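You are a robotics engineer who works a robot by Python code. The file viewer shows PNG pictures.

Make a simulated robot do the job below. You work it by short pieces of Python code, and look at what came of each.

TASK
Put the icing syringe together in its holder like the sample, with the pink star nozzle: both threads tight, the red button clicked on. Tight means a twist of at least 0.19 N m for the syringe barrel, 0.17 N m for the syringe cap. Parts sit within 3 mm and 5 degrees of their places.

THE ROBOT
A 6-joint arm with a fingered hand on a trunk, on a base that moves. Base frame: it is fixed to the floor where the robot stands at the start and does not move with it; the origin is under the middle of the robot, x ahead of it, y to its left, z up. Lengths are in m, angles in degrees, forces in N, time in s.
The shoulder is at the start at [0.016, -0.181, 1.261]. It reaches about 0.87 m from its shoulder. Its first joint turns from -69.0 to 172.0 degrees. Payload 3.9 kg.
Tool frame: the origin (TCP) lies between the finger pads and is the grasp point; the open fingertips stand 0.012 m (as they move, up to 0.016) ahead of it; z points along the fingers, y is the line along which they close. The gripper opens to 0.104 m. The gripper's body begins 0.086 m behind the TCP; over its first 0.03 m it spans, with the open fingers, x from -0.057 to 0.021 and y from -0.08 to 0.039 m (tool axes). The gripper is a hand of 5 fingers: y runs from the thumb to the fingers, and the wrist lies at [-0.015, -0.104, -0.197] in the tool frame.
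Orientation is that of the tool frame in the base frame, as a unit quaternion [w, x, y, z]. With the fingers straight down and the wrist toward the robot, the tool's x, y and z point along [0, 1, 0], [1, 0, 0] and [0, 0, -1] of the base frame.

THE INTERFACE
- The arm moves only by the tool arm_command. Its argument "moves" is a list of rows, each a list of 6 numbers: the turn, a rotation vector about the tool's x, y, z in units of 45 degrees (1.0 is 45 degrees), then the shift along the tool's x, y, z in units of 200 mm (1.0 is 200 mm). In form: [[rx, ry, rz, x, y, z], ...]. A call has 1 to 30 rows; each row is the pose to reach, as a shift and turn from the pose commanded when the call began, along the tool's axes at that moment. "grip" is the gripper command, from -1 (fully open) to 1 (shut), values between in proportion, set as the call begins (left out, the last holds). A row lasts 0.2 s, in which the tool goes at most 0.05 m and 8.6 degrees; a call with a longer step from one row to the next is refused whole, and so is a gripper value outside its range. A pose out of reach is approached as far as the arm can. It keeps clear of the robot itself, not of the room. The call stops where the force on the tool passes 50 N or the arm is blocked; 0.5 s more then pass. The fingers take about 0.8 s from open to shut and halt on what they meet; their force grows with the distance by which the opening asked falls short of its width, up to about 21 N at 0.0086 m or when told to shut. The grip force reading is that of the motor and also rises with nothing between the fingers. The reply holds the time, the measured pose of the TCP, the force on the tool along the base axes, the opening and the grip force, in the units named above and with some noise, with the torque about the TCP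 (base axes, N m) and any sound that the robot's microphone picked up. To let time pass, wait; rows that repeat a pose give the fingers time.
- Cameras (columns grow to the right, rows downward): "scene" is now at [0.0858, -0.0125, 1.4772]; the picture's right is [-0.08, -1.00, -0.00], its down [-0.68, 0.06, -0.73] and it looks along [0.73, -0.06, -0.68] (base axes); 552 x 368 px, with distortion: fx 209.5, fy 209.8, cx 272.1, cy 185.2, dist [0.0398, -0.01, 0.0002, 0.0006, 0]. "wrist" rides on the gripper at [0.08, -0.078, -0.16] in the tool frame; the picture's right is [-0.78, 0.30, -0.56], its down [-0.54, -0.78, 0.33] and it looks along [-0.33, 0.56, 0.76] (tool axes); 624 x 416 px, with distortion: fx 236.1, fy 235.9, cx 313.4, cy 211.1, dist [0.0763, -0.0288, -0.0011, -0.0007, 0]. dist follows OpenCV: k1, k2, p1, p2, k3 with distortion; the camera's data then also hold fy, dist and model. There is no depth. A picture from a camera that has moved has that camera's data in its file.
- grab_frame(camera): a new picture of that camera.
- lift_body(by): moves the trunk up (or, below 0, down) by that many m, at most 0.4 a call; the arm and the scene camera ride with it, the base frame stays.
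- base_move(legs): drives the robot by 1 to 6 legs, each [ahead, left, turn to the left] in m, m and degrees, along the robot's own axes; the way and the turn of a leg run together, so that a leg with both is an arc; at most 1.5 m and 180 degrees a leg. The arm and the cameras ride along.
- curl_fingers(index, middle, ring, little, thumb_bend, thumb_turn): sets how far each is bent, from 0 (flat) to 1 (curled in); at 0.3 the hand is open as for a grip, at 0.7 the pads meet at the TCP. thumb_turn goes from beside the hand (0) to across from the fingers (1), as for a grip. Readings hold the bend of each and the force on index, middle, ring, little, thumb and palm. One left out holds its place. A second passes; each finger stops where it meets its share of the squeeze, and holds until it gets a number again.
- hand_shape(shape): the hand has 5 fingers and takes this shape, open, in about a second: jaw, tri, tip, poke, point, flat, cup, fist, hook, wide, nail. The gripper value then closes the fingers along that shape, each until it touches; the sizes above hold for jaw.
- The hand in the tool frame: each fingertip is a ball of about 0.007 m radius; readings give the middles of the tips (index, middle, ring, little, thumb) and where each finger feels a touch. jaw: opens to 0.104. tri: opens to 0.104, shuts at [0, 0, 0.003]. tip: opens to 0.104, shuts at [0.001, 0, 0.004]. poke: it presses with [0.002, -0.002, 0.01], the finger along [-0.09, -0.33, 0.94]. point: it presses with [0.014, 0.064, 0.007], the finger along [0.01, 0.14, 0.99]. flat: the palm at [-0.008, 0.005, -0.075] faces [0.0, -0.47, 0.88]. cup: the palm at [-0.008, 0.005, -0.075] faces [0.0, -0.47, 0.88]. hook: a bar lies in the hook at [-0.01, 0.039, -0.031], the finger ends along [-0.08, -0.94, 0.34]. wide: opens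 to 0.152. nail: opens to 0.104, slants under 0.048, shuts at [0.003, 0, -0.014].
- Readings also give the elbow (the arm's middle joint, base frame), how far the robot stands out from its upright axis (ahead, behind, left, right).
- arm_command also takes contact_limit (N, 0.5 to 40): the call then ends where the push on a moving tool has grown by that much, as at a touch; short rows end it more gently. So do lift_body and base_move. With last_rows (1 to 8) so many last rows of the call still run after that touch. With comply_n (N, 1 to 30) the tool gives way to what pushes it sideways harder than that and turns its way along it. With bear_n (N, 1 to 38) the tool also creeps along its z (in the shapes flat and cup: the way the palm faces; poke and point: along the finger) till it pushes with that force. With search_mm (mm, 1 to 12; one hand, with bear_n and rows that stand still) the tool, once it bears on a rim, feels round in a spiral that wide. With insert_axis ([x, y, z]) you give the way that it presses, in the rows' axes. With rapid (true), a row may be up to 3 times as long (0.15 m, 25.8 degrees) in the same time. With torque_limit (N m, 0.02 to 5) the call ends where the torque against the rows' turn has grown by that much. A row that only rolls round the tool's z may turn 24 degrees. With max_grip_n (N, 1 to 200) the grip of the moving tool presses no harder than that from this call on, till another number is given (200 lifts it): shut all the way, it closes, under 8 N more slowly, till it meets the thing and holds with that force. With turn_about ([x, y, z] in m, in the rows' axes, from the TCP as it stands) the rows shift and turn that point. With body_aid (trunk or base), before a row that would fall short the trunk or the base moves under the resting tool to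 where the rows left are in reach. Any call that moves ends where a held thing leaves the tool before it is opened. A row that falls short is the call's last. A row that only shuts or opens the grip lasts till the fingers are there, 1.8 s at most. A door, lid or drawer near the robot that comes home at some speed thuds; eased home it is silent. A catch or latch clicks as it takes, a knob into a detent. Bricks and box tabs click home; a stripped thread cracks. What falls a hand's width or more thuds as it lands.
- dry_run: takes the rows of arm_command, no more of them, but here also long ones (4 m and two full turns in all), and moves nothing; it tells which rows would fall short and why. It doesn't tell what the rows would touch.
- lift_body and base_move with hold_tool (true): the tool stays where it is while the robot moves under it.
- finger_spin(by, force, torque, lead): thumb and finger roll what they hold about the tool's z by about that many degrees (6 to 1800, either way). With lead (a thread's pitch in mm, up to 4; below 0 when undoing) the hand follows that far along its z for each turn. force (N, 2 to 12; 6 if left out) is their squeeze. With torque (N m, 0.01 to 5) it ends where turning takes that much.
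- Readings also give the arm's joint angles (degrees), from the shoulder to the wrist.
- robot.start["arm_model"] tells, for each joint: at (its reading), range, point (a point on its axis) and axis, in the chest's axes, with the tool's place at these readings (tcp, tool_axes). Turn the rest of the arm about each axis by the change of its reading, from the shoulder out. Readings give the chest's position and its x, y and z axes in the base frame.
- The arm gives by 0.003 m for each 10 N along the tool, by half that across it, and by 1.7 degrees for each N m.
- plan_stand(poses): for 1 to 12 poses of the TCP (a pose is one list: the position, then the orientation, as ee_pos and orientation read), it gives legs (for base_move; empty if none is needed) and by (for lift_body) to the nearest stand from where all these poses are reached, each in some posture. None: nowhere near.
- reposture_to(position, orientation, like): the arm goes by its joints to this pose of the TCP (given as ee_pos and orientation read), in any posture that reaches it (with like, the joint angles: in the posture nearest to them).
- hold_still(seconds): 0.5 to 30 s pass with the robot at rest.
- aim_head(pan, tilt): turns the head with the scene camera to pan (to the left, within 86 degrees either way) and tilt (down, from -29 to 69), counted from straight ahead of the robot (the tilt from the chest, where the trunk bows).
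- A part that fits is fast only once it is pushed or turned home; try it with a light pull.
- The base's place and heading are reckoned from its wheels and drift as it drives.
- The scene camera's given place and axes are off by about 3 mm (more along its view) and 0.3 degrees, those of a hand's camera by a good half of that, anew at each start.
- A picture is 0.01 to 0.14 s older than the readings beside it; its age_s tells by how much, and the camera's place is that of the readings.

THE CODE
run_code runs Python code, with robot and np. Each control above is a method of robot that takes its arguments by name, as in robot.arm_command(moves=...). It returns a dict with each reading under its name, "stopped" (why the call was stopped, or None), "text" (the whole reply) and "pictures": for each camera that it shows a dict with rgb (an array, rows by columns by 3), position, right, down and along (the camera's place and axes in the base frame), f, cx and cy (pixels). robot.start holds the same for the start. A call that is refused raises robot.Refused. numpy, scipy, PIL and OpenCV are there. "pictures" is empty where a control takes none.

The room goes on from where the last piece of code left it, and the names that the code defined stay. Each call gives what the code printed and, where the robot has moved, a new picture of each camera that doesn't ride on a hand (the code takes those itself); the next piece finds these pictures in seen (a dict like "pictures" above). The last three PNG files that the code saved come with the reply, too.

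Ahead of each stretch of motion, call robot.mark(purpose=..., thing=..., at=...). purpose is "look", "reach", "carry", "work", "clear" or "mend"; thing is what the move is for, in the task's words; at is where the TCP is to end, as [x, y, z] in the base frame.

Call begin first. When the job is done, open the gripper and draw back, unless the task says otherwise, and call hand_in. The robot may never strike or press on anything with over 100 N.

Request:
begin()

```text
The code runs in /workdir/runs/start0.
time_s: 0.0
ee_pos: [0.4466, -0.394, 1.0646]
orientation: [-0.001, 0.707, 0.708, -0.001]
force: [-0.1, 0.7, 0.1]
wrist_torque: [0.0, 0.0, 0.02]
opening: 0.1037
grasp_force: 0.1
shape: jaw
bend: [0.3, 0.3, 0.3, 0.3, 0.3, 0.97]
finger forces: [0.0, 0.0, 0.1, 0.1, 0.0, 0.1]
fingertips: [[0.006, 0.0577, 0.0023], [-0.0107, 0.0587, 0.0035], [-0.0275, 0.0589, -0.0006], [-0.0426, 0.0571, -0.0188], [0.0002, -0.059, 0.0016]]
joint angles: [1.0, 84.3, 0.0, 125.7, 62.1, -63.6, 40.3]
elbow: [0.0456, -0.5102, 1.2302]
trunk travel left (down, up): [-0.365, 0.092]
robot x, y, heading: [-0.0022, 0.0035, 0.0]
stands out: [0.522, 0.284, 0.284, 0.586]
chest position: [-0.0234, -0.0052, 1.2613]
chest axes: [[0.9997, 0.0001, -0.0242], [0.0, 1.0, 0.0039], [0.0242, -0.0039, 0.9997]]
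head pan, tilt: [-4.6, 41.5]
at 0 s; pictures: scene
```

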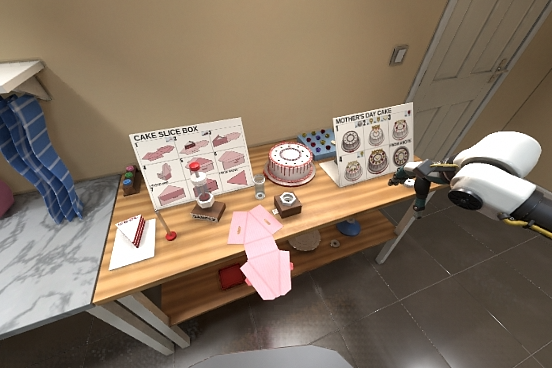

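```python
import numpy as np, cv2
from PIL import Image
print(robot.start.keys())
print(robot.start['text'])
print(robot.start['arm_model'])
p=robot.start['pictures']['scene']
print({k:v for k,v in p.items() if k!='rgb'})
def save(p,name,box=None,s=4):
    im=p['rgb'] if isinstance(p,dict) else p
    if box is not None:
        im=im[box[1]:box[3],box[0]:box[2]]
    im=cv2.resize(im,None,fx=s,fy=s,interpolation=cv2.INTER_CUBIC)
    Image.fromarray(im).save(name)
save(p,'a.png',(100,110,360,310),5)
save(p,'b.png',(250,90,460,270),5)
w=robot.grab_frame(camera='wrist')
print(w.keys())
pw=w['pictures']['wrist']
print({k:v for k,v in pw.items() if k!='rgb'})
save(pw,'c.png',None,2)
```

```text
dict_keys(['stopped', 'text', 'time_s', 'ee_pos', 'orientation', 'force', 'wrist_torque', 'opening', 'grasp_force', 'shape', 'bend', 'finger forces', 'fingertips', 'joint angles', 'elbow', 'trunk travel left (down, up)', 'robot x, y, heading', 'stands out', 'chest position', 'chest axes', 'head pan, tilt', 'pictures', 'arm_model'])
time_s: 0.0
ee_pos: [0.4466, -0.394, 1.0646]
orientation: [-0.001, 0.707, 0.708, -0.001]
force: [-0.1, 0.7, 0.1]
wrist_torque: [0.0, 0.0, 0.02]
opening: 0.1037
grasp_force: 0.1
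shape: jaw
bend: [0.3, 0.3, 0.3, 0.3, 0.3, 0.97]
finger forces: [0.0, 0.0, 0.1, 0.1, 0.0, 0.1]
fingertips: [[0.006, 0.0577, 0.0023], [-0.0107, 0.0587, 0.0035], [-0.0275, 0.0589, -0.0006], [-0.0426, 0.0571, -0.0188], [0.0002, -0.059, 0.0016]]
joint angles: [1.0, 84.3, 0.0, 125.7, 62.1, -63.6, 40.3]
elbow: [0.0456, -0.5102, 1.2302]
trunk travel left (down, up): [-0.365, 0.092]
robot x, y, heading: [-0.0022, 0.0035, 0.0]
stands out: [0.522, 0.284, 0.284, 0.586]
chest position: [-0.0234, -0.0052, 1.2613]
chest axes: [[0.9997, 0.0001, -0.0242], [0.0, 1.0, 0.0039], [0.0242, -0.0039, 0.9997]]
head pan, tilt: [-4.6, 41.5]
{'at': [0.97, 84.26, 0.0, 125.75, 62.12, -63.55, 40.32], 'range': [[-66.0, 170.0], [-23.0, 147.0], [0.0, 0.0], [2.0, 144.0], [-164.0, 164.0], [-115.0, 115.0], [-172.0, 172.0]], 'point': [[0.0396, -0.1067, 0.0015], [0.0396, -0.1764, 0.0018], [0.0397, -0.2752, -0.0078], [0.07, -0.5058, -0.0295], [0.1661, -0.4735, -0.0248], [0.3645, -0.4006, 0.0147], [0.3986, -0.4007, -0.0284]], 'axis': [[-0.0001, -1.0, 0.0039], [-0.9999, 0.0, -0.0173], [0.0, 0.0, 0.0], [-0.0172, -0.0961, 0.9952], [0.8105, 0.5815, 0.0702], [0.5094, -0.7591, 0.4053], [0.6197, -0.0031, -0.7848]], 'slides': [False, False, False, False, False, False, False], 'tcp': [0.4734, -0.3865, -0.1802], 'tool_axes': [[-0.0021, 1.0, -0.0057], [0.9997, 0.0022, 0.0226], [0.0226, -0.0056, -0.9997]]}
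{'position': array([ 0.0858, -0.0125,  1.4772]), 'right': array([-0.0801, -0.9968, -0.0019]), 'down': array([-0.6779,  0.0559, -0.733 ]), 'along': array([ 0.7308, -0.0574, -0.6802]), 'f': 209.5, 'cx': 272.1, 'cy': 185.2, 'fy': 209.8, 'dist': array([ 0.0398, -0.01  ,  0.0002,  0.0006,  0.    ]), 'model': 'radial', 'age_s': 0.044}
dict_keys(['stopped', 'text', 'taken', 'pictures'])
{'position': array([ 0.3682, -0.3142,  1.2256]), 'right': array([ 0.2984, -0.7752,  0.5567]), 'down': array([-0.776 , -0.5367, -0.3314]), 'along': array([ 0.5558, -0.3331, -0.7617]), 'f': 236.1, 'cx': 313.4, 'cy': 211.1, 'fy': 235.9, 'dist': array([ 0.0763, -0.0288, -0.0011, -0.0007,  0.    ]), 'model': 'radial', 'age_s': 0.025}
at 0 s; pictures: a.png, b.png, c.png
```

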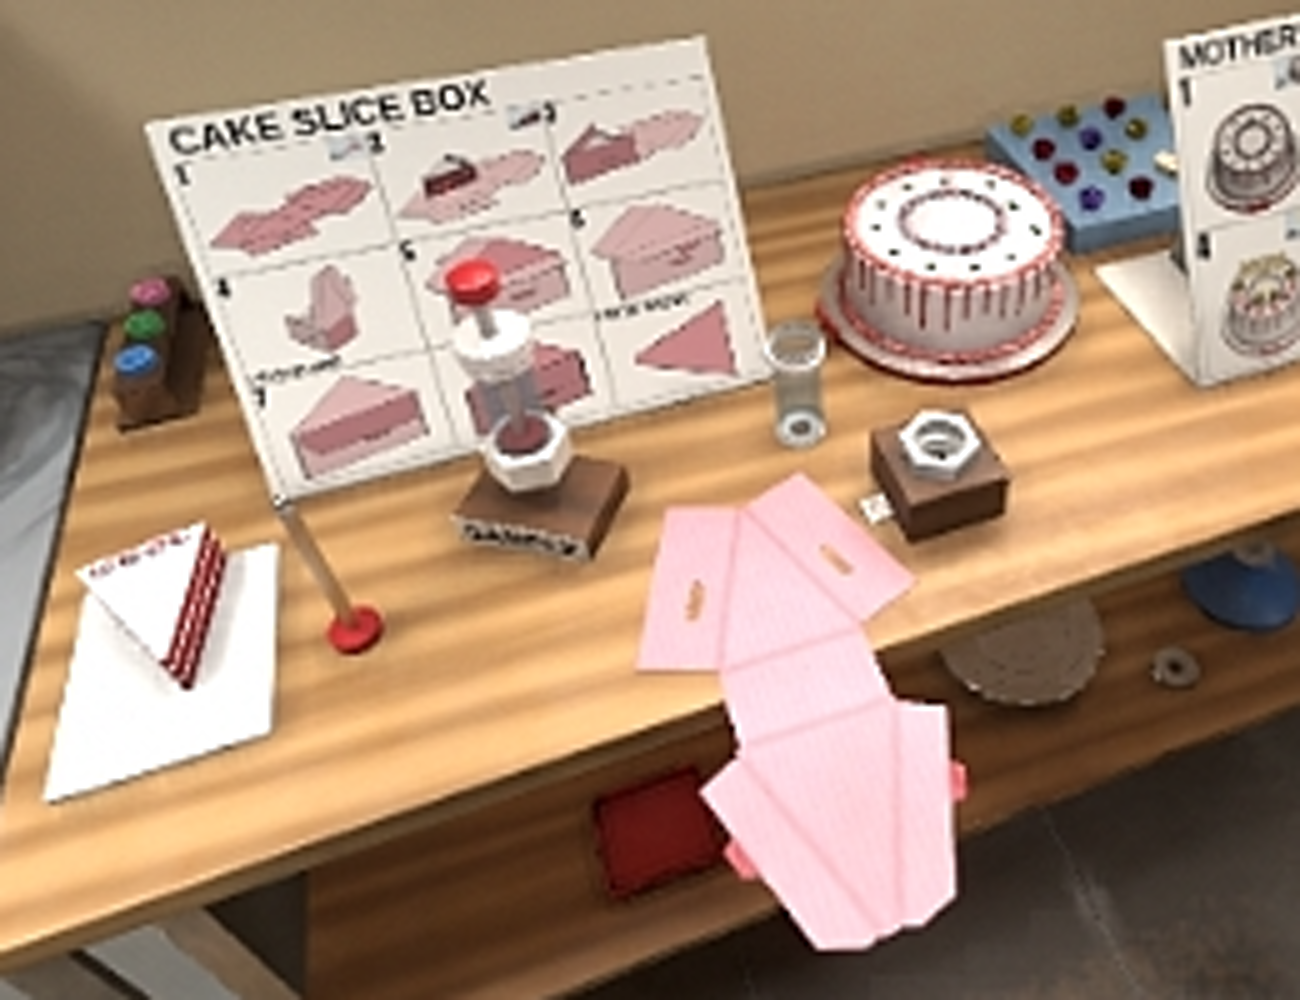

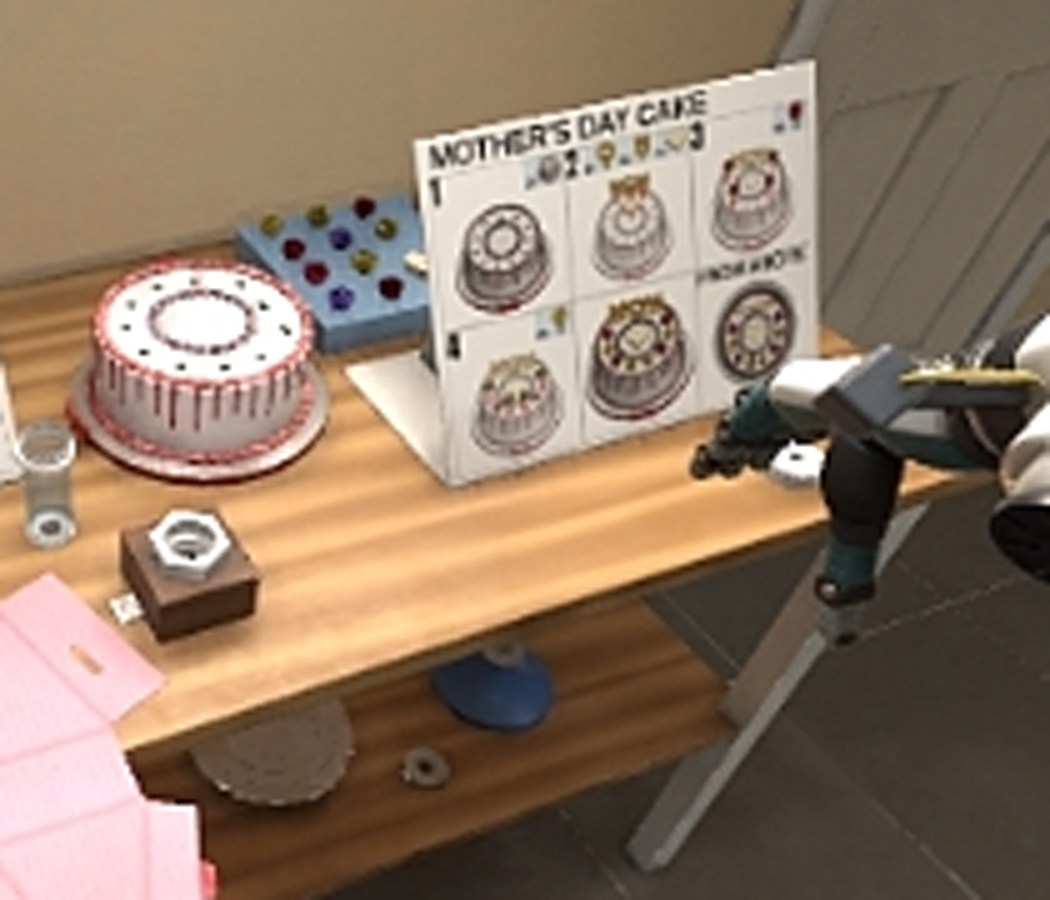

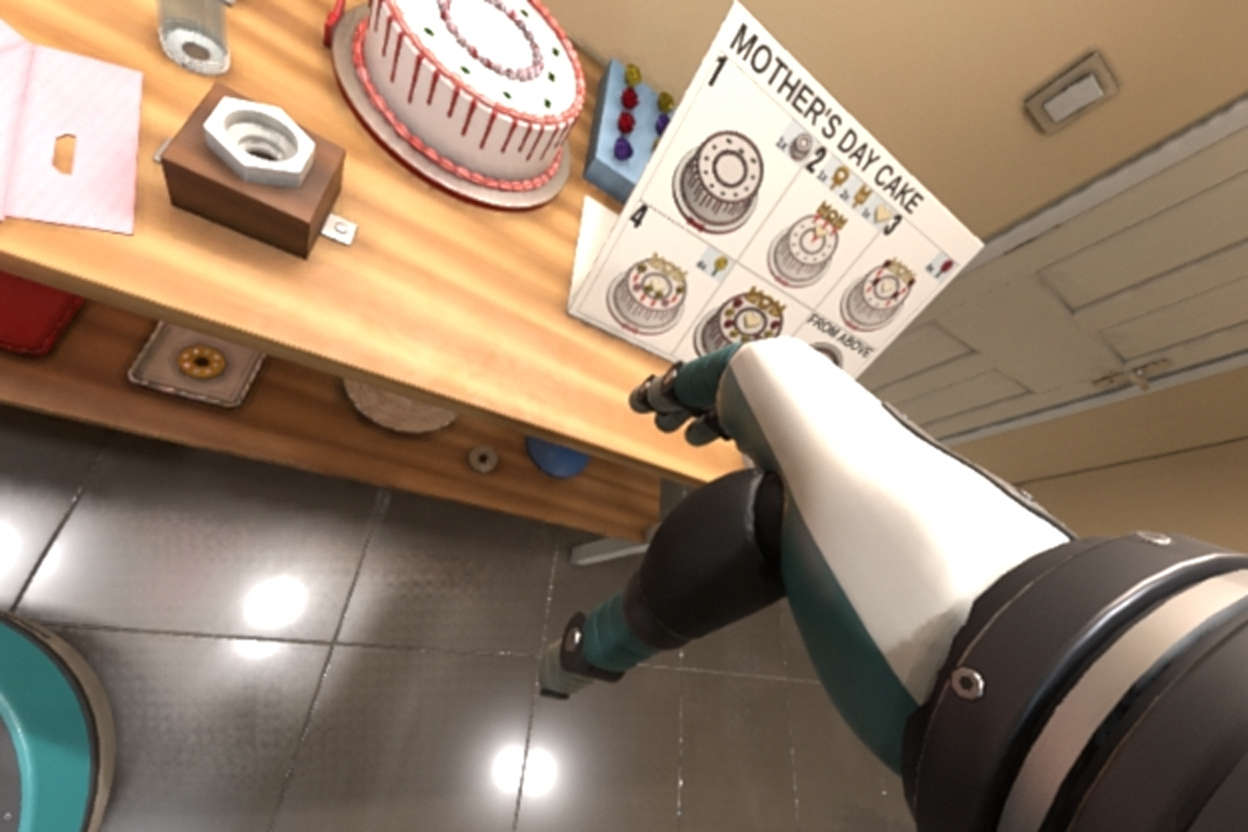

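```python
from scipy.spatial.transform import Rotation as Rot
def grab(cam,n=6):
    ps=[robot.grab_frame(camera=cam)['pictures'][cam] for i in range(n)]
    p=dict(ps[-1]); p['rgb']=np.clip(np.mean([q['rgb'].astype(float) for q in ps],0),0,255).astype(np.uint8)
    for k in ['position','right','down','along']:
        p[k]=np.mean([q[k] for q in ps],0)
    return p
def Kof(p): return np.array([[p['f'],0,p['cx']],[0,p['fy'],p['cy']],[0,0,1.]])
def Rof(p):
    R=np.stack([p['right'],p['down'],p['along']],1); u,s,v=np.linalg.svd(R); return u@v
def ray(p,uv):
    x=cv2.undistortPointsIter(np.array([[uv]],float),Kof(p),np.array(p['dist'],float),None,None,(3,100,1e-9))[0,0]
    d=Rof(p)@np.array([x[0],x[1],1.]); return np.array(p['position']),d/np.linalg.norm(d)
def onz(p,uv,z):
    o,d=ray(p,uv); return o+d*(z-o[2])/d[2]
def proj(p,X):
    X=np.atleast_2d(np.array(X,float)); Xc=(X-p['position'])@Rof(p)
    return cv2.projectPoints(Xc,np.zeros(3),np.zeros(3),Kof(p),np.array(p['dist'],float))[0][:,0]
def tri(*obs):
    A=np.zeros((3,3));b=np.zeros(3);rs=[]
    for p,uv in obs:
        o,d=ray(p,uv);M=np.eye(3)-np.outer(d,d);A+=M;b+=M@o;rs.append((o,M))
    X=np.linalg.solve(A,b)
    return X,[round(float(np.linalg.norm(M@(X-o))),4) for o,M in rs]
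def crop(p,name,box,s=8,grid=10,marks=None,ret=False):
    im=p['rgb'][box[1]:box[3],box[0]:box[2]]
    im=cv2.resize(im,None,fx=s,fy=s,interpolation=cv2.INTER_CUBIC).copy()
    if grid:
        for u in range((box[0]//grid+1)*grid,box[2],grid):
            x=int((u-box[0]+.5)*s); cv2.line(im,(x,0),(x,8),(0,255,255),1); cv2.putText(im,str(u),(x-12,20),0,0.4,(0,255,255),1)
        for v in range((box[1]//grid+1)*grid,box[3],grid):
            y=int((v-box[1]+.5)*s); cv2.line(im,(0,y),(8,y),(0,255,255),1); cv2.putText(im,str(v),(10,y+4),0,0.4,(0,255,255),1)
    if marks is not None:
        for m in marks:
            cv2.circle(im,(int((m[0]-box[0]+.5)*s),int((m[1]-box[1]+.5)*s)),1,(0,255,0),-1)
    if ret: return im
    Image.fromarray(im).save(name)
np.set_printoptions(precision=4,suppress=True)
S0=grab('scene',10); W0=grab('wrist',10)
crop(S0,'a.png',(110,140,240,260),10)
crop(S0,'b.png',(230,130,350,240),10)
crop(W0,'c.png',(50,0,210,140),8)
```

```text
at 0 s; pictures: a.png, b.png, c.png
```

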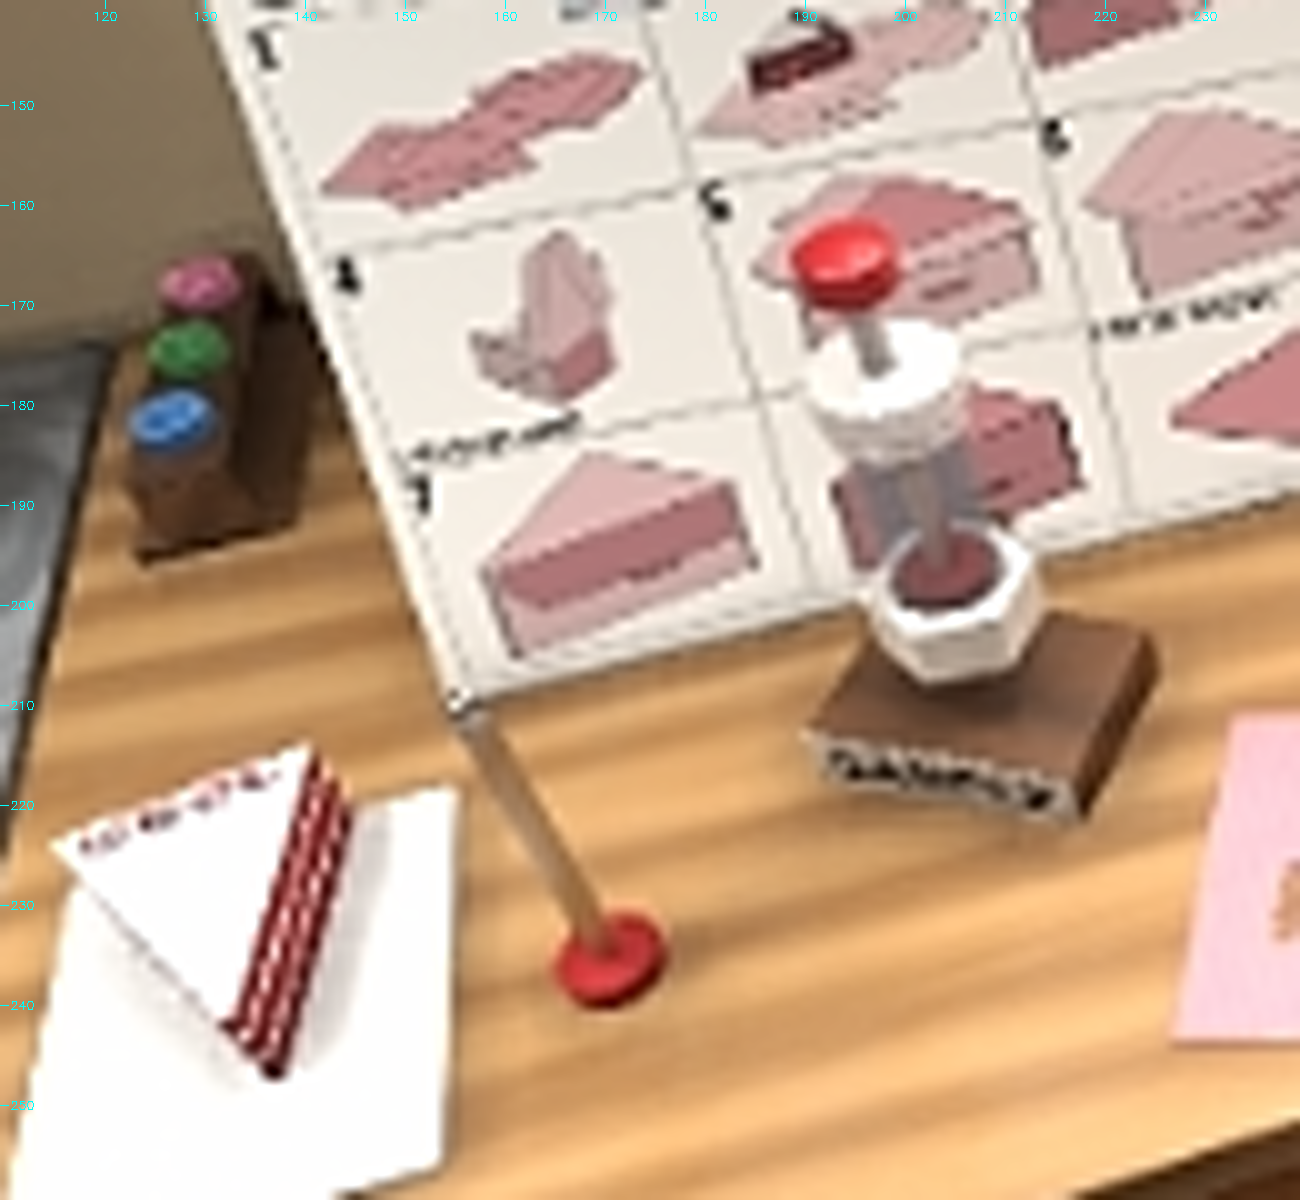

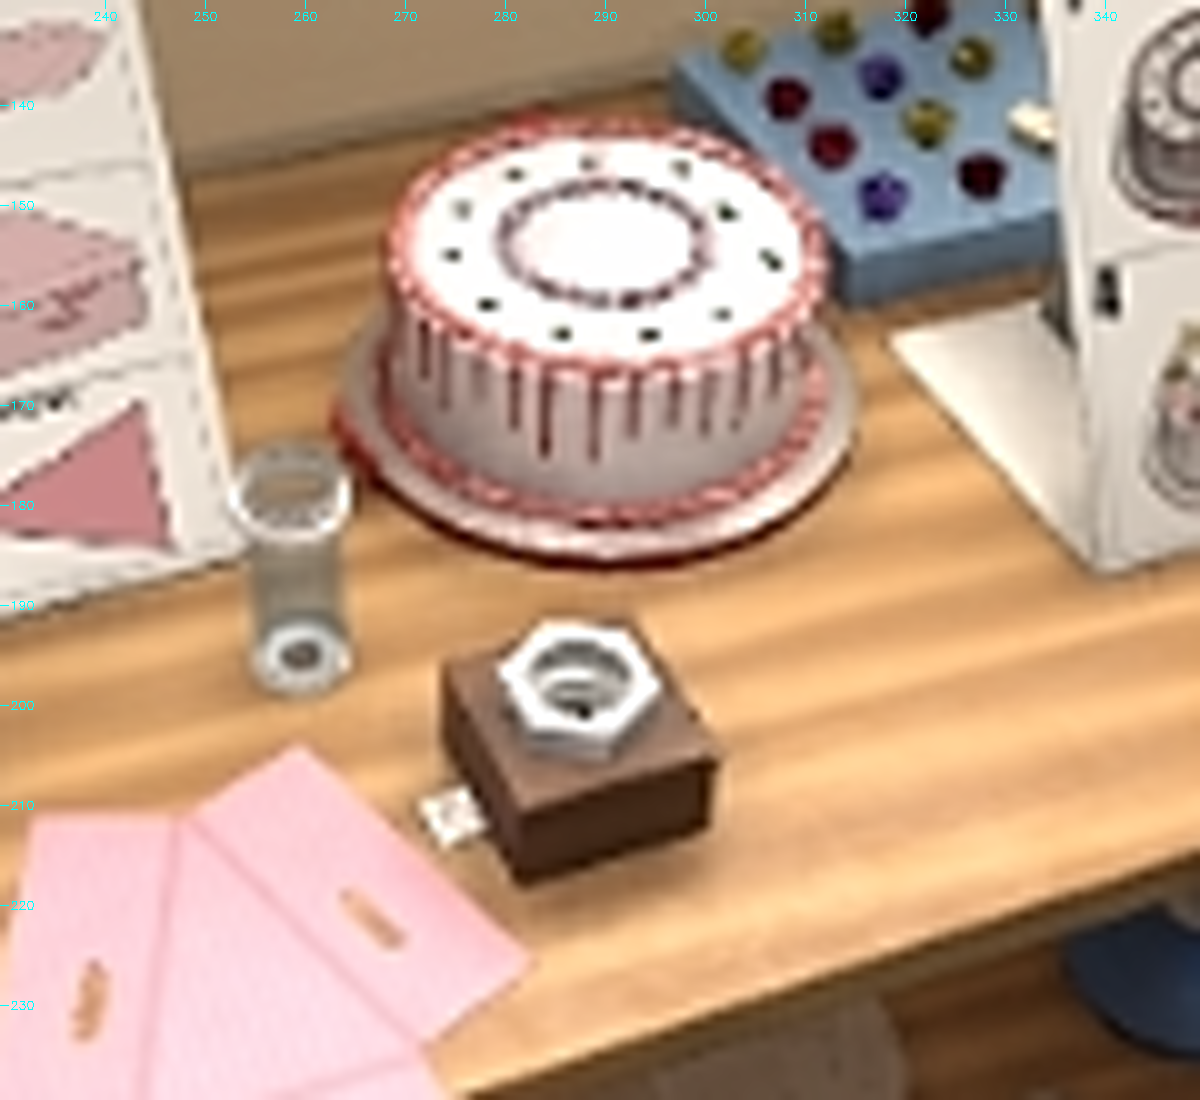

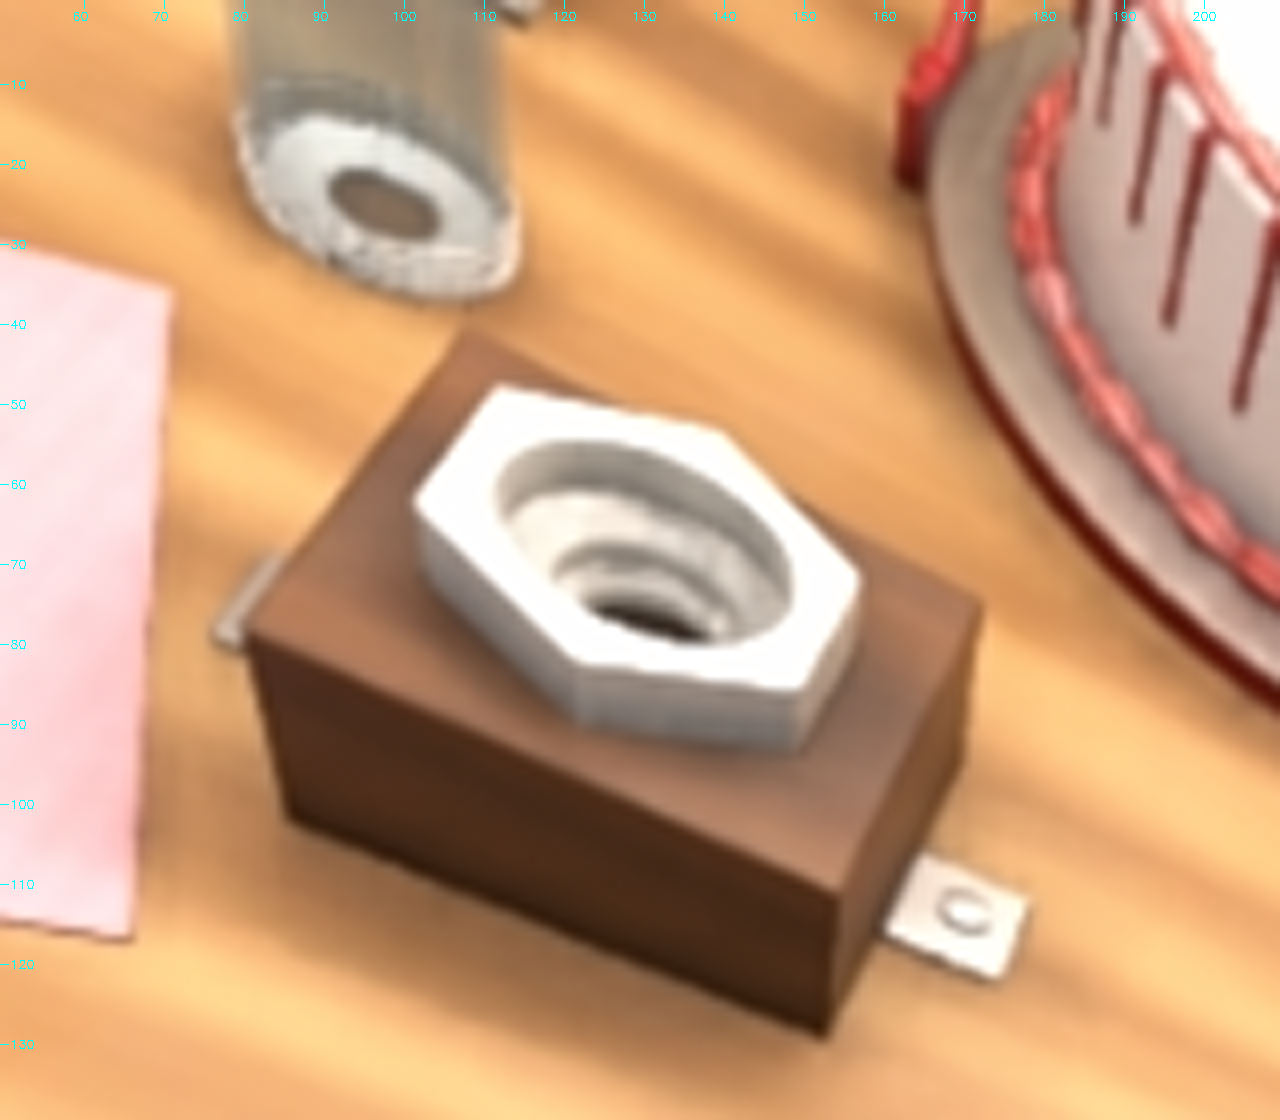

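```python
def c2(box,s,x,y): return (box[0]+x/s-.5, box[1]+y/s-.5)
bs=(230,130);bw=(50,0)
prs={'blk bot FL':((522,886),(290,820)),'blk bot FR':((708,826),(828,1040)),'blk top FL':((523,812),(247,635)),'blk top FR':((720,755),(840,890)),'blk top BL':((440,662),(468,325)),'barrel hole':((301,655),(385,206)),'paper corner':((298,743),(175,290)),'paper c2':((535,962),(135,942)),'collar ctr':((580,677),(644,542))}
for k,(a,b) in prs.items():
    print(k,tri((S0,c2(bs,10,*a)),(W0,c2(bw,8,*b))))
crop(S0,'a.png',(370,140,470,230),10)
crop(W0,'b.png',(150,0,400,130),5)
save(S0,'c.png',None,2.5)
```

```text
blk bot FL (array([ 0.5961, -0.0911,  0.8191]), [0.003, 0.003])
blk bot FR (array([ 0.6208, -0.17  ,  0.8174]), [0.0037, 0.0037])
blk top FL (array([ 0.597 , -0.0902,  0.8629]), [0.0029, 0.0029])
blk top FR (array([ 0.6207, -0.1699,  0.8626]), [0.0021, 0.0021])
blk top BL (array([ 0.68  , -0.0652,  0.8619]), [0.0025, 0.0025])
barrel hole (array([ 0.7324, -0.0085,  0.8163]), [0.0033, 0.0033])
paper corner (array([ 0.6836, -0.0054,  0.8143]), [0.0025, 0.0025])
paper c2 (array([ 0.5611, -0.0924,  0.8168]), [0.0033, 0.0033])
collar ctr (array([ 0.6485, -0.1179,  0.8804]), [0.0032, 0.0032])
at 0 s; pictures: a.png, b.png, c.png
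```

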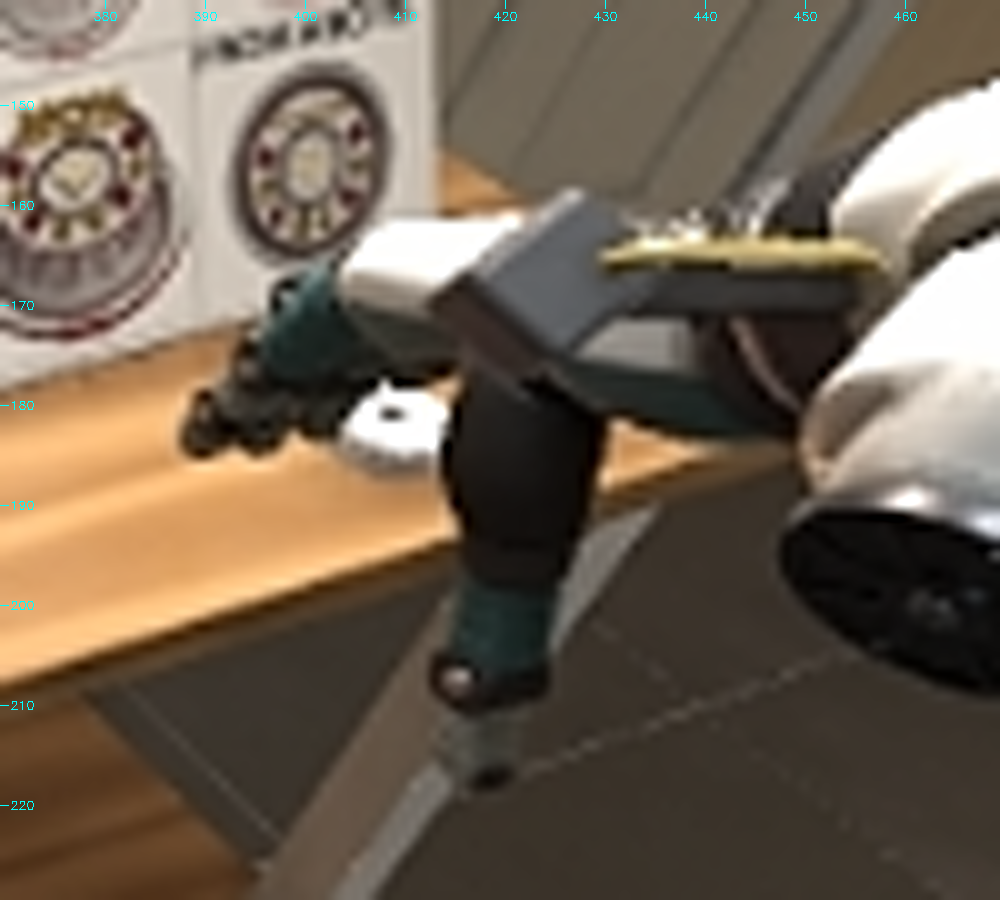

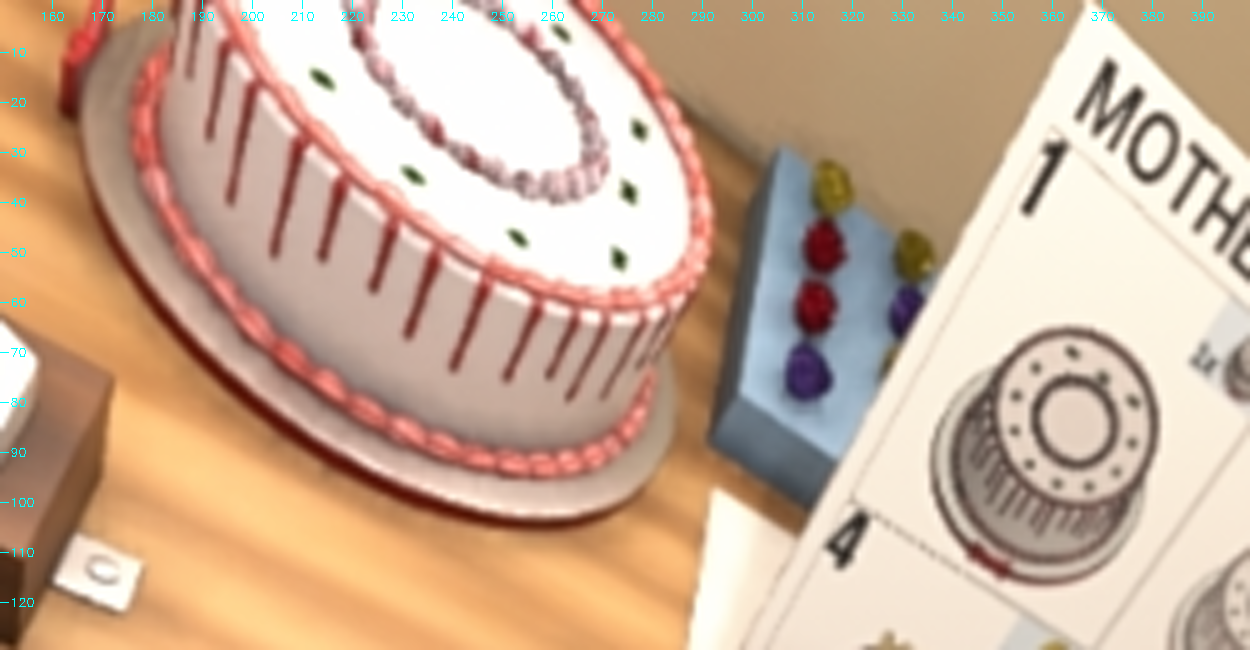

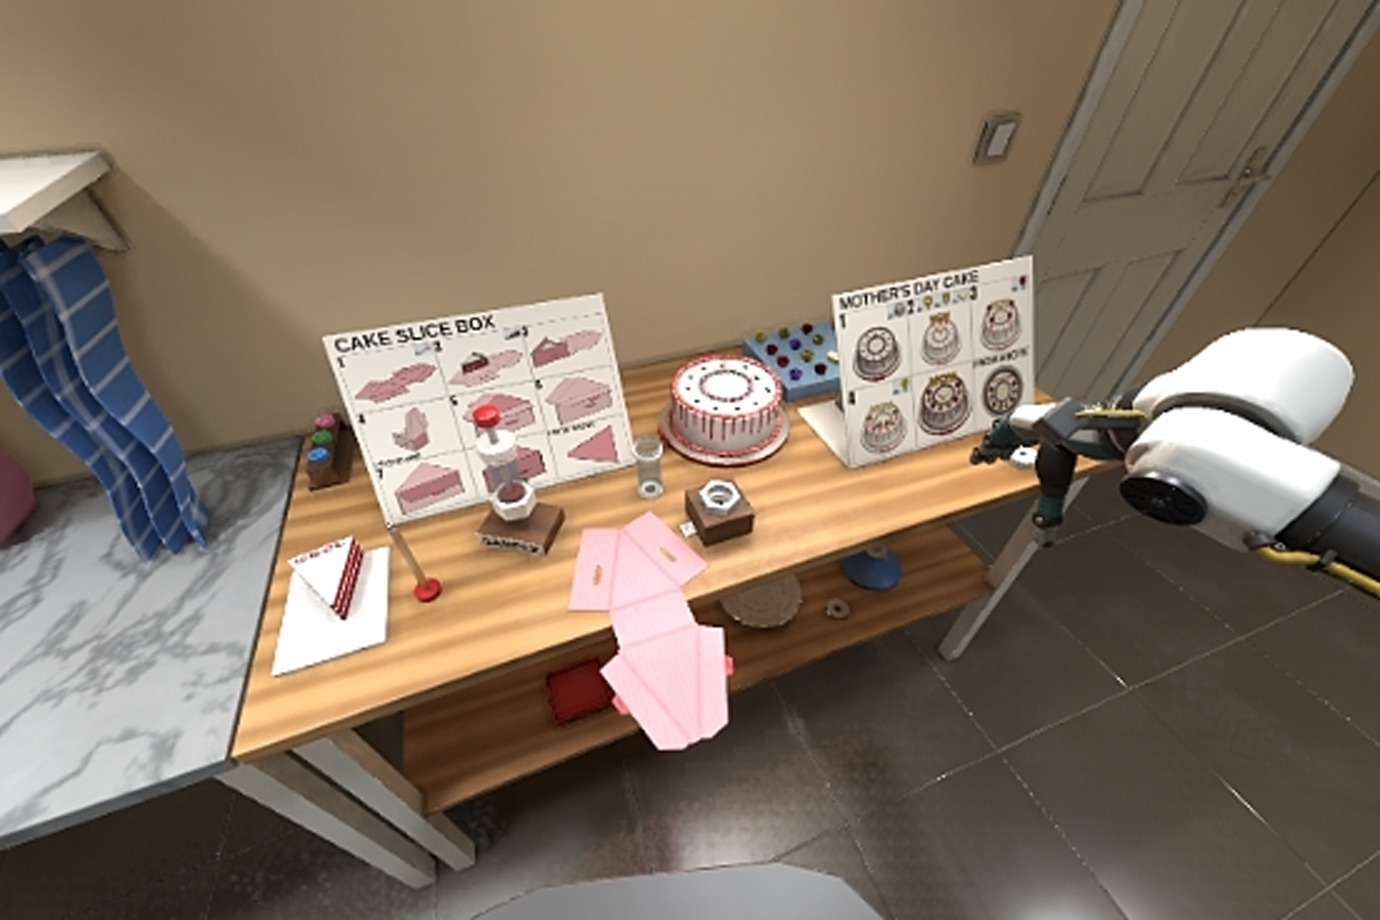

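```python
ZT=0.815
def L(k,uv,z): 
    X=onz(S0,uv,z); print(k,X); return X
L('pink',(129,167.5),0.865);L('green',(128,174),0.865);L('blue',(126.3,181),0.865)
L('rack FL',(123.5,195.8),ZT);L('rack FR',(139,191.5),ZT)
L('plunger base',(170,235.5),ZT+.004)
L('cap',(408.5,181),ZT+.02)
L('red?',(283,141.5),ZT+.015)
L('cake ctr base',(289,173),ZT+.005)
L('sample',(205,196),ZT+.06)
L('sign1 BL',(155.5,211),ZT);L('sign1 BR',(254,185.5),ZT)
L('sign2 BL',(340,186.5),ZT)
L('table FL',(93,302),ZT);L('table front',(277,238),ZT);L('table front R',(440,185.5),ZT);L('table BL',(121,174),ZT);L('table back',(249,147),ZT)
L('paper tip',(268,300),ZT)
def height(base,uv):
    o,d=ray(S0,uv); t=np.dot(base[:2]-o[:2],d[:2])/np.dot(d[:2],d[:2]); return o+t*d
pb=onz(S0,(170,235.5),ZT+.004); print('rod top',height(pb,(155.3,209.5)))
bb=onz(S0,(259.6,195),ZT+.002); print('barrel',bb,height(bb,(258.3,178.2)))
s1=onz(S0,(155.5,211),ZT)
for z in [1.0,1.03,1.06]: print(onz(S0,(129.5,134),z),onz(S0,(240.5,117),z))
print(tri((S0,(333,118.5)),(W0,(367,0))),tri((S0,(412.3,102)),(W0,(492,121.5))))
print(tri((S0,(289.7,153.5)),(W0,(245.5,17))))
```

```text
pink [0.9191 0.5906 0.865 ]
green [0.8705 0.5756 0.865 ]
blue [0.8222 0.5632 0.865 ]
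rack FL [0.783  0.5813 0.815 ]
rack FR [0.805  0.5256 0.815 ]
plunger base [0.5553 0.3245 0.819 ]
cap [ 0.753 -0.684  0.835]
red? [ 1.1495 -0.1606  0.83  ]
cake ctr base [ 0.8728 -0.1578  0.82  ]
sample [0.6917 0.2088 0.875 ]
sign1 BL [0.6827 0.417  0.815 ]
sign1 BR [0.8021 0.0155 0.815 ]
sign2 BL [ 0.7629 -0.3784  0.815 ]
table FL [0.351  0.4813 0.815 ]
table front [ 0.5139 -0.0635  0.815 ]
table front R [ 0.7329 -0.8263  0.815 ]
table BL [0.9373 0.6567 0.815 ]
table back [1.1309 0.0386 0.815 ]
paper tip [ 0.3105 -0.0172  0.815 ]
rod top [0.5559 0.3238 0.9628]
barrel [ 0.7364 -0.0082  0.817 ] [ 0.7364 -0.007   0.915 ]
[0.9846 0.5538 1.    ] [1.123  0.0675 1.    ]
[0.9281 0.5182 1.03  ] [1.0578 0.0625 1.03  ]
[0.8716 0.4826 1.06  ] [0.9926 0.0575 1.06  ]
(array([ 0.8997, -0.3323,  1.0793]), [0.0012, 0.0012]) (array([ 1.0432, -0.7601,  1.0748]), [0.0026, 0.0026])
(array([ 0.9148, -0.1622,  0.901 ]), [0.0038, 0.0038])
at 0 s; pictures: none, as the robot has not moved
```

```python
a=onz(S0,(93,302),ZT);b=onz(S0,(440,185.5),ZT)
d=(a-b)[:2];d/=np.linalg.norm(d); TV=np.array([d[0],d[1],0]);TU=np.array([d[1],-d[0],0]); TH=np.degrees(np.arctan2(TU[1],TU[0]));print(TH,TU,TV)
def uv(X): return np.array([X@TU,X@TV,X[2]])
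def xy(u,v,z): return TU*u+TV*v+np.array([0,0,z])
for k,(p,z) in dict(pink=((129,167.5),.865),front=((277,238),ZT),back=((249,147),ZT),backL=((121,174),ZT),s1bl=((155.5,211),ZT),s1br=((254,185.5),ZT),s1tl=((129.5,134),1.075),s1tr=((240.5,117),1.075),paper=((268,300),ZT),paperL=((240,266),ZT),paperR=((293,267),ZT),legL=((187,347),0),legR=((379,263),0),leg2=((171,355),0),btn=((283,141.5),ZT+.015)).items(): print(k,uv(onz(S0,p,z)))
X,e=tri((S0,(334.8,243.3)),(W0,(241.5,229.5)));print('washer',uv(X),e)
zs=X[2]
for p in [(171,325),(394,238),(300,276)]: print('shelf',uv(onz(S0,p,zs)))
def quat(R):
    q=Rot.from_matrix(R).as_quat(); return [q[3],q[0],q[1],q[2]]
def Rq(q): return Rot.from_quat([q[1],q[2],q[3],q[0]]).as_matrix()
R0=np.array([[0,1,0],[1,0,0],[0,0,-1.]])
def Rdown(yaw,tx=0,ty=0): return Rot.from_euler('z',yaw,degrees=True).as_matrix()@R0@Rot.from_euler('xy',[tx,ty],degrees=True).as_matrix()
for yaw in [-30,0,16,45,70]:
    r=robot.plan_stand(poses=[[0.919,0.59,0.865]+quat(Rdown(yaw)),[0.919,0.59,0.95]+quat(Rdown(yaw))]); print(yaw,r['text'])
for yaw in [-30,0,16,45,70]:
    r=robot.plan_stand(poses=[[1.15,-0.16,0.825]+quat(Rdown(yaw)),[1.15,-0.16,0.95]+quat(Rdown(yaw))]); print(yaw,r['text'])
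```

```text
16.280553046347485 [0.9599 0.2803 0.    ] [-0.2803  0.9599  0.    ]
pink [1.0478 0.3093 0.865 ]
front [ 0.4755 -0.2051  0.815 ]
back [ 1.0964 -0.28    0.815 ]
backL [1.0838 0.3676 0.815 ]
s1bl [0.7722 0.2089 0.815 ]
s1br [ 0.7743 -0.21    0.815 ]
s1tl [0.9399 0.2097 1.075 ]
s1tr [ 0.9369 -0.2164  1.075 ]
paper [ 0.2933 -0.1036  0.815 ]
paperL [ 0.4213 -0.0529  0.815 ]
paperR [ 0.3563 -0.2133  0.815 ]
legL [0.4968 0.3176 0.    ]
legR [ 0.5057 -1.0332  0.    ]
leg2 [0.4929 0.401  0.    ]
btn [ 1.0584 -0.4764  0.83  ]
washer [ 0.5811 -0.6254  0.3736] [0.0039, 0.0039]
shelf [0.498  0.2889 0.3736]
shelf [ 0.4928 -0.9761  0.3736]
shelf [ 0.4844 -0.3451  0.3736]
-30 legs: [[0.075, 0.675, 0.0], [0.0, 0.0, 60.0]]
by: -0.1
0 legs: [[0.225, 0.15, 0.0], [0.0, 0.0, 90.0]]
by: -0.2
16 legs: [[0.225, 0.15, 0.0], [0.0, 0.0, 90.0]]
by: -0.2
45 legs: [[0.225, 0.15, 0.0], [0.0, 0.0, 60.0]]
by: -0.2
70 legs: [[0.225, 0.15, 0.0], [0.0, 0.0, 60.0]]
by: -0.2
-30 legs: [[0.375, -0.225, 0.0], [0.0, 0.0, 60.0]]
by: -0.2
0 legs: [[0.375, -0.3, 0.0], [0.0, 0.0, 60.0]]
by: -0.2
16 legs: [[0.375, -0.3, 0.0], [0.0, 0.0, 60.0]]
by: -0.2
45 legs: [[0.45, -0.45, 0.0], [0.0, 0.0, 60.0]]
by: -0.2
70 legs: [[0.45, -0.45, 0.0], [0.0, 0.0, 60.0]]
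by: -0.2
at 0 s; pictures: scene
```

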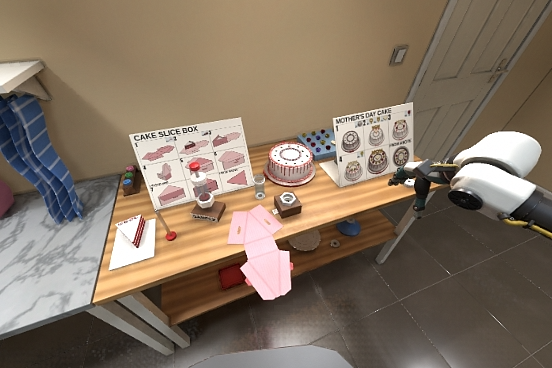

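```python
from scipy.optimize import least_squares
AM=robot.start['arm_model']
q0=np.array(AM['at']);PT=np.array(AM['point']);AX=np.array(AM['axis']);RNG=np.array(AM['range'])
TCP0=np.array(AM['tcp']);TA0=np.array(AM['tool_axes']).T
def fk(q):
    R=np.eye(3);t=np.zeros(3);pts=[]
    for i in range(7):
        pts.append(R@PT[i]+t)
        if i==2: continue
        Ri=Rot.from_rotvec(AX[i]/np.linalg.norm(AX[i])*np.radians(q[i]-q0[i])).as_matrix()
        t=R@(PT[i]-Ri@PT[i])+t; R=R@Ri
    return R@TCP0+t,R@TA0,np.array(pts)
IDX=[0,1,3,4,5,6]
def ik(Pc,Rc,qi):
    def f(x):
        q=np.zeros(7);q[IDX]=x;p,R,_=fk(q)
        return np.r_[(p-Pc),0.2*Rot.from_matrix(R@Rc.T).as_rotvec()]
    lo,hi=RNG[IDX,0],RNG[IDX,1]
    s=least_squares(f,np.clip(np.array(qi)[IDX],lo+.01,hi-.01),bounds=(lo,hi),xtol=1e-6,ftol=1e-8,max_nfev=60)
    q=np.zeros(7);q[IDX]=s.x;return q,np.linalg.norm(s.fun)
CP=np.array(robot.start['chest position']);CA=np.array(robot.start['chest axes']).T
p,R,pts=fk(q0);print(CP+CA@p, CP+pts@CA.T)
print(TA0.T@(pts-p).T)
def chest(bx,by,hd,dz=0):
    Rz=Rot.from_euler('z',hd,degrees=True).as_matrix()
    return np.array([bx,by,0])+Rz@(CP-np.array([-0.0022,0.0035,0]))+np.array([0,0,dz]),Rz@CA
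def solve(P,R,ch,qi=q0):
    cp,ca=ch; q,e=ik(ca.T@(np.array(P)-cp),ca.T@R,qi); return q,e,cp+fk(q)[2]@ca.T
for (P,yaw,b) in [([0.919,0.59,0.865],16,(0.225,0.15,90,-.2)),([0.919,0.59,0.865],45,(0.225,0.15,60,-.2)),([1.15,-.16,.825],16,(.375,-.3,60,-.2)),([0.6485,-0.118,0.9],16,(0,0,0,0)),([0.6485,-0.118,0.9],45,(0,0,0,0))]:
    q,e,pts=solve(P,Rdown(yaw),chest(*b));print(q,e,uv(pts[1]),uv(pts[3]))
def rows_to(P,R,cur=None):
    Pc,Rc=cur
    return list(np.degrees(Rot.from_matrix(Rc.T@R).as_rotvec())/45)+list(Rc.T@(np.array(P)-Pc)/0.2)
cur=(np.array(robot.start['ee_pos']),Rq(robot.start['orientation']))
for x in [0.7,0.8,0.9,1.0,1.1]:
    print(x,robot.dry_run(moves=[rows_to([x,-0.18,0.9],Rdown(0),cur)])['text'])
```

```text
[ 0.4455 -0.3909  1.0682] [[ 0.0162 -0.1119  1.2614]
 [ 0.0162 -0.1816  1.2615]
 [ 0.0161 -0.2804  1.2515]
 [ 0.0459 -0.5109  1.2281]
 [ 0.1421 -0.4786  1.2306]
 [ 0.3413 -0.4058  1.2656]
 [ 0.3744 -0.4057  1.2217]]
[[ 0.2797  0.21    0.1112 -0.1193 -0.0872 -0.015  -0.0149]
 [-0.4289 -0.4291 -0.4294 -0.4001 -0.3039 -0.1045 -0.0714]
 [-0.193  -0.1929 -0.1828 -0.1591 -0.1618 -0.1972 -0.1534]]
[-31.3185 114.4422   0.      82.2494  75.0175 -52.8263  90.6613] 8.368194018124374e-11 [0.4409 0.0467 1.0614] [0.7579 0.0574 1.1606]
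[ 77.1626  11.6009   0.      28.6985   0.0122 -67.8619   4.6798] 1.7943315093175878e-09 [ 0.3993 -0.0402  1.0614] [0.6777 0.134  1.0108]
[-39.7115 120.8835   0.      88.7501  70.0196 -31.2179  83.643 ] 7.247300691024898e-12 [ 0.4171 -0.5141  1.0614] [ 0.7103 -0.6267  1.1699]
[ 41.4396 -10.463    0.      69.1321  -0.9262 -73.2287 -11.8823] 1.8057703507832838e-09 [-0.0342 -0.1828  1.2615] [ 0.2057 -0.1903  1.0316]
[ 47.7964  -4.3993   0.      61.6336  21.3331 -80.1385 -40.9597] 1.1346471214231191e-10 [-0.0342 -0.1828  1.2614] [ 0.2221 -0.2313  1.0557]
0.7 every row is in reach
fingertips at the last pose, as now bent (base frame): [[0.758, -0.173, 0.9], [0.759, -0.19, 0.899], [0.759, -0.207, 0.903], [0.757, -0.222, 0.922], [0.641, -0.179, 0.901]]
0.8 would fall short: row 1 (row 1: the arm is stretched; short by 0.071 m and 0.0 degrees; the last pose is in reach with the trunk moved by -0.2 m; with body_aid the robot looks for a place from which the rows are in reach)
fingertips at the last pose, as now bent (base frame): [[0.858, -0.173, 0.9], [0.859, -0.19, 0.899], [0.859, -0.207, 0.903], [0.857, -0.222, 0.922], [0.741, -0.179, 0.901]]
0.9 would fall short: row 1 (row 1: the arm is stretched; short by 0.18 m and 0.0 degrees; no clear posture reaches the last pose from here; it does with the base 0.2 m ahead and 0.0 to the left; with body_aid the robot looks for a place from which the rows are in reach)
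fingertips at the last pose, as now bent (base frame): [[0.958, -0.173, 0.9], [0.959, -0.19, 0.899], [0.959, -0.207, 0.903], [0.957, -0.222, 0.922], [0.841, -0.179, 0.901]]
1.0 would fall short: row 1 (row 1: the arm is stretched; short by 0.284 m and 0.0 degrees; no clear posture reaches the last pose from here; it does with the base 0.3 m ahead and 0.0 to the left; with body_aid the robot looks for a place from which the rows are in reach)
fingertips at the last pose, as now bent (base frame): [[1.058, -0.172, 0.9], [1.059, -0.189, 0.899], [1.059, -0.207, 0.903], [1.057, -0.222, 0.922], [0.941, -0.179, 0.901]]
1.1 would fall short: row 1 (row 1: the arm is stretched; short by 0.386 m and 0.0 degrees; no clear posture reaches the last pose from here; it does with the base 0.45 m ahead and 0.0 to the left; with body_aid the robot looks for a place from which the rows are in reach)
fingertips at the last pose, as now bent (base frame): [[1.158, -0.172, 0.9], [1.159, -0.189, 0.899], [1.159, -0.206, 0.903], [1.157, -0.221, 0.922], [1.041, -0.178, 0.901]]
at 0 s; pictures: scene
```

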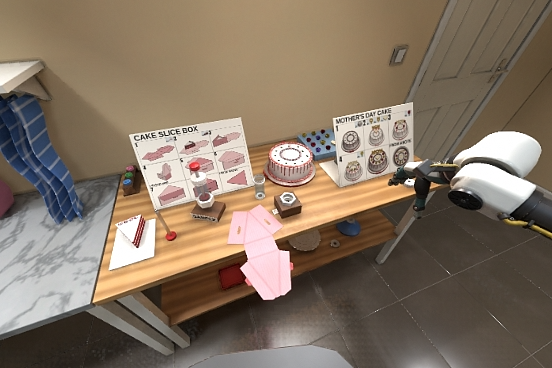

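```python
robot.mark(purpose='look',thing='floor on the way to the pink star nozzle',at=[0.4466,-0.394,1.0646])
r=robot.aim_head(pan=55,tilt=55);print(r['text'])
S1=grab('scene',6);save(S1,'a.png',None,2.5)
print(S1['position'])
```

```text
time_s: 1.7
ee_pos: [0.4468, -0.3942, 1.0647]
orientation: [-0.002, 0.707, 0.708, 0.0]
force: [-0.7, -0.3, 0.4]
wrist_torque: [0.0, 0.0, -0.01]
opening: 0.1036
grasp_force: 0.1
shape: jaw
bend: [0.3, 0.3, 0.3, 0.3, 0.3, 0.97]
finger forces: [0.0, 0.1, 0.0, 0.0, 0.1, 0.0]
fingertips: [[0.006, 0.0577, 0.0023], [-0.0107, 0.0587, 0.0035], [-0.0275, 0.0589, -0.0006], [-0.0426, 0.0571, -0.0188], [0.0002, -0.059, 0.0016]]
joint angles: [0.7, 84.8, 0.0, 125.7, 62.3, -63.0, 40.5]
elbow: [0.0463, -0.5115, 1.2306]
trunk travel left (down, up): [-0.365, 0.092]
robot x, y, heading: [-0.0022, 0.0035, 0.0]
stands out: [0.522, 0.284, 0.284, 0.586]
chest position: [-0.0235, -0.0052, 1.2613]
chest axes: [[0.9997, 0.0001, -0.0242], [0.0, 1.0, 0.0039], [0.0242, -0.0039, 0.9997]]
head pan, tilt: [54.9, 55.0]
[0.043  0.0533 1.4599]
at 2 s; pictures: scene, a.png
```

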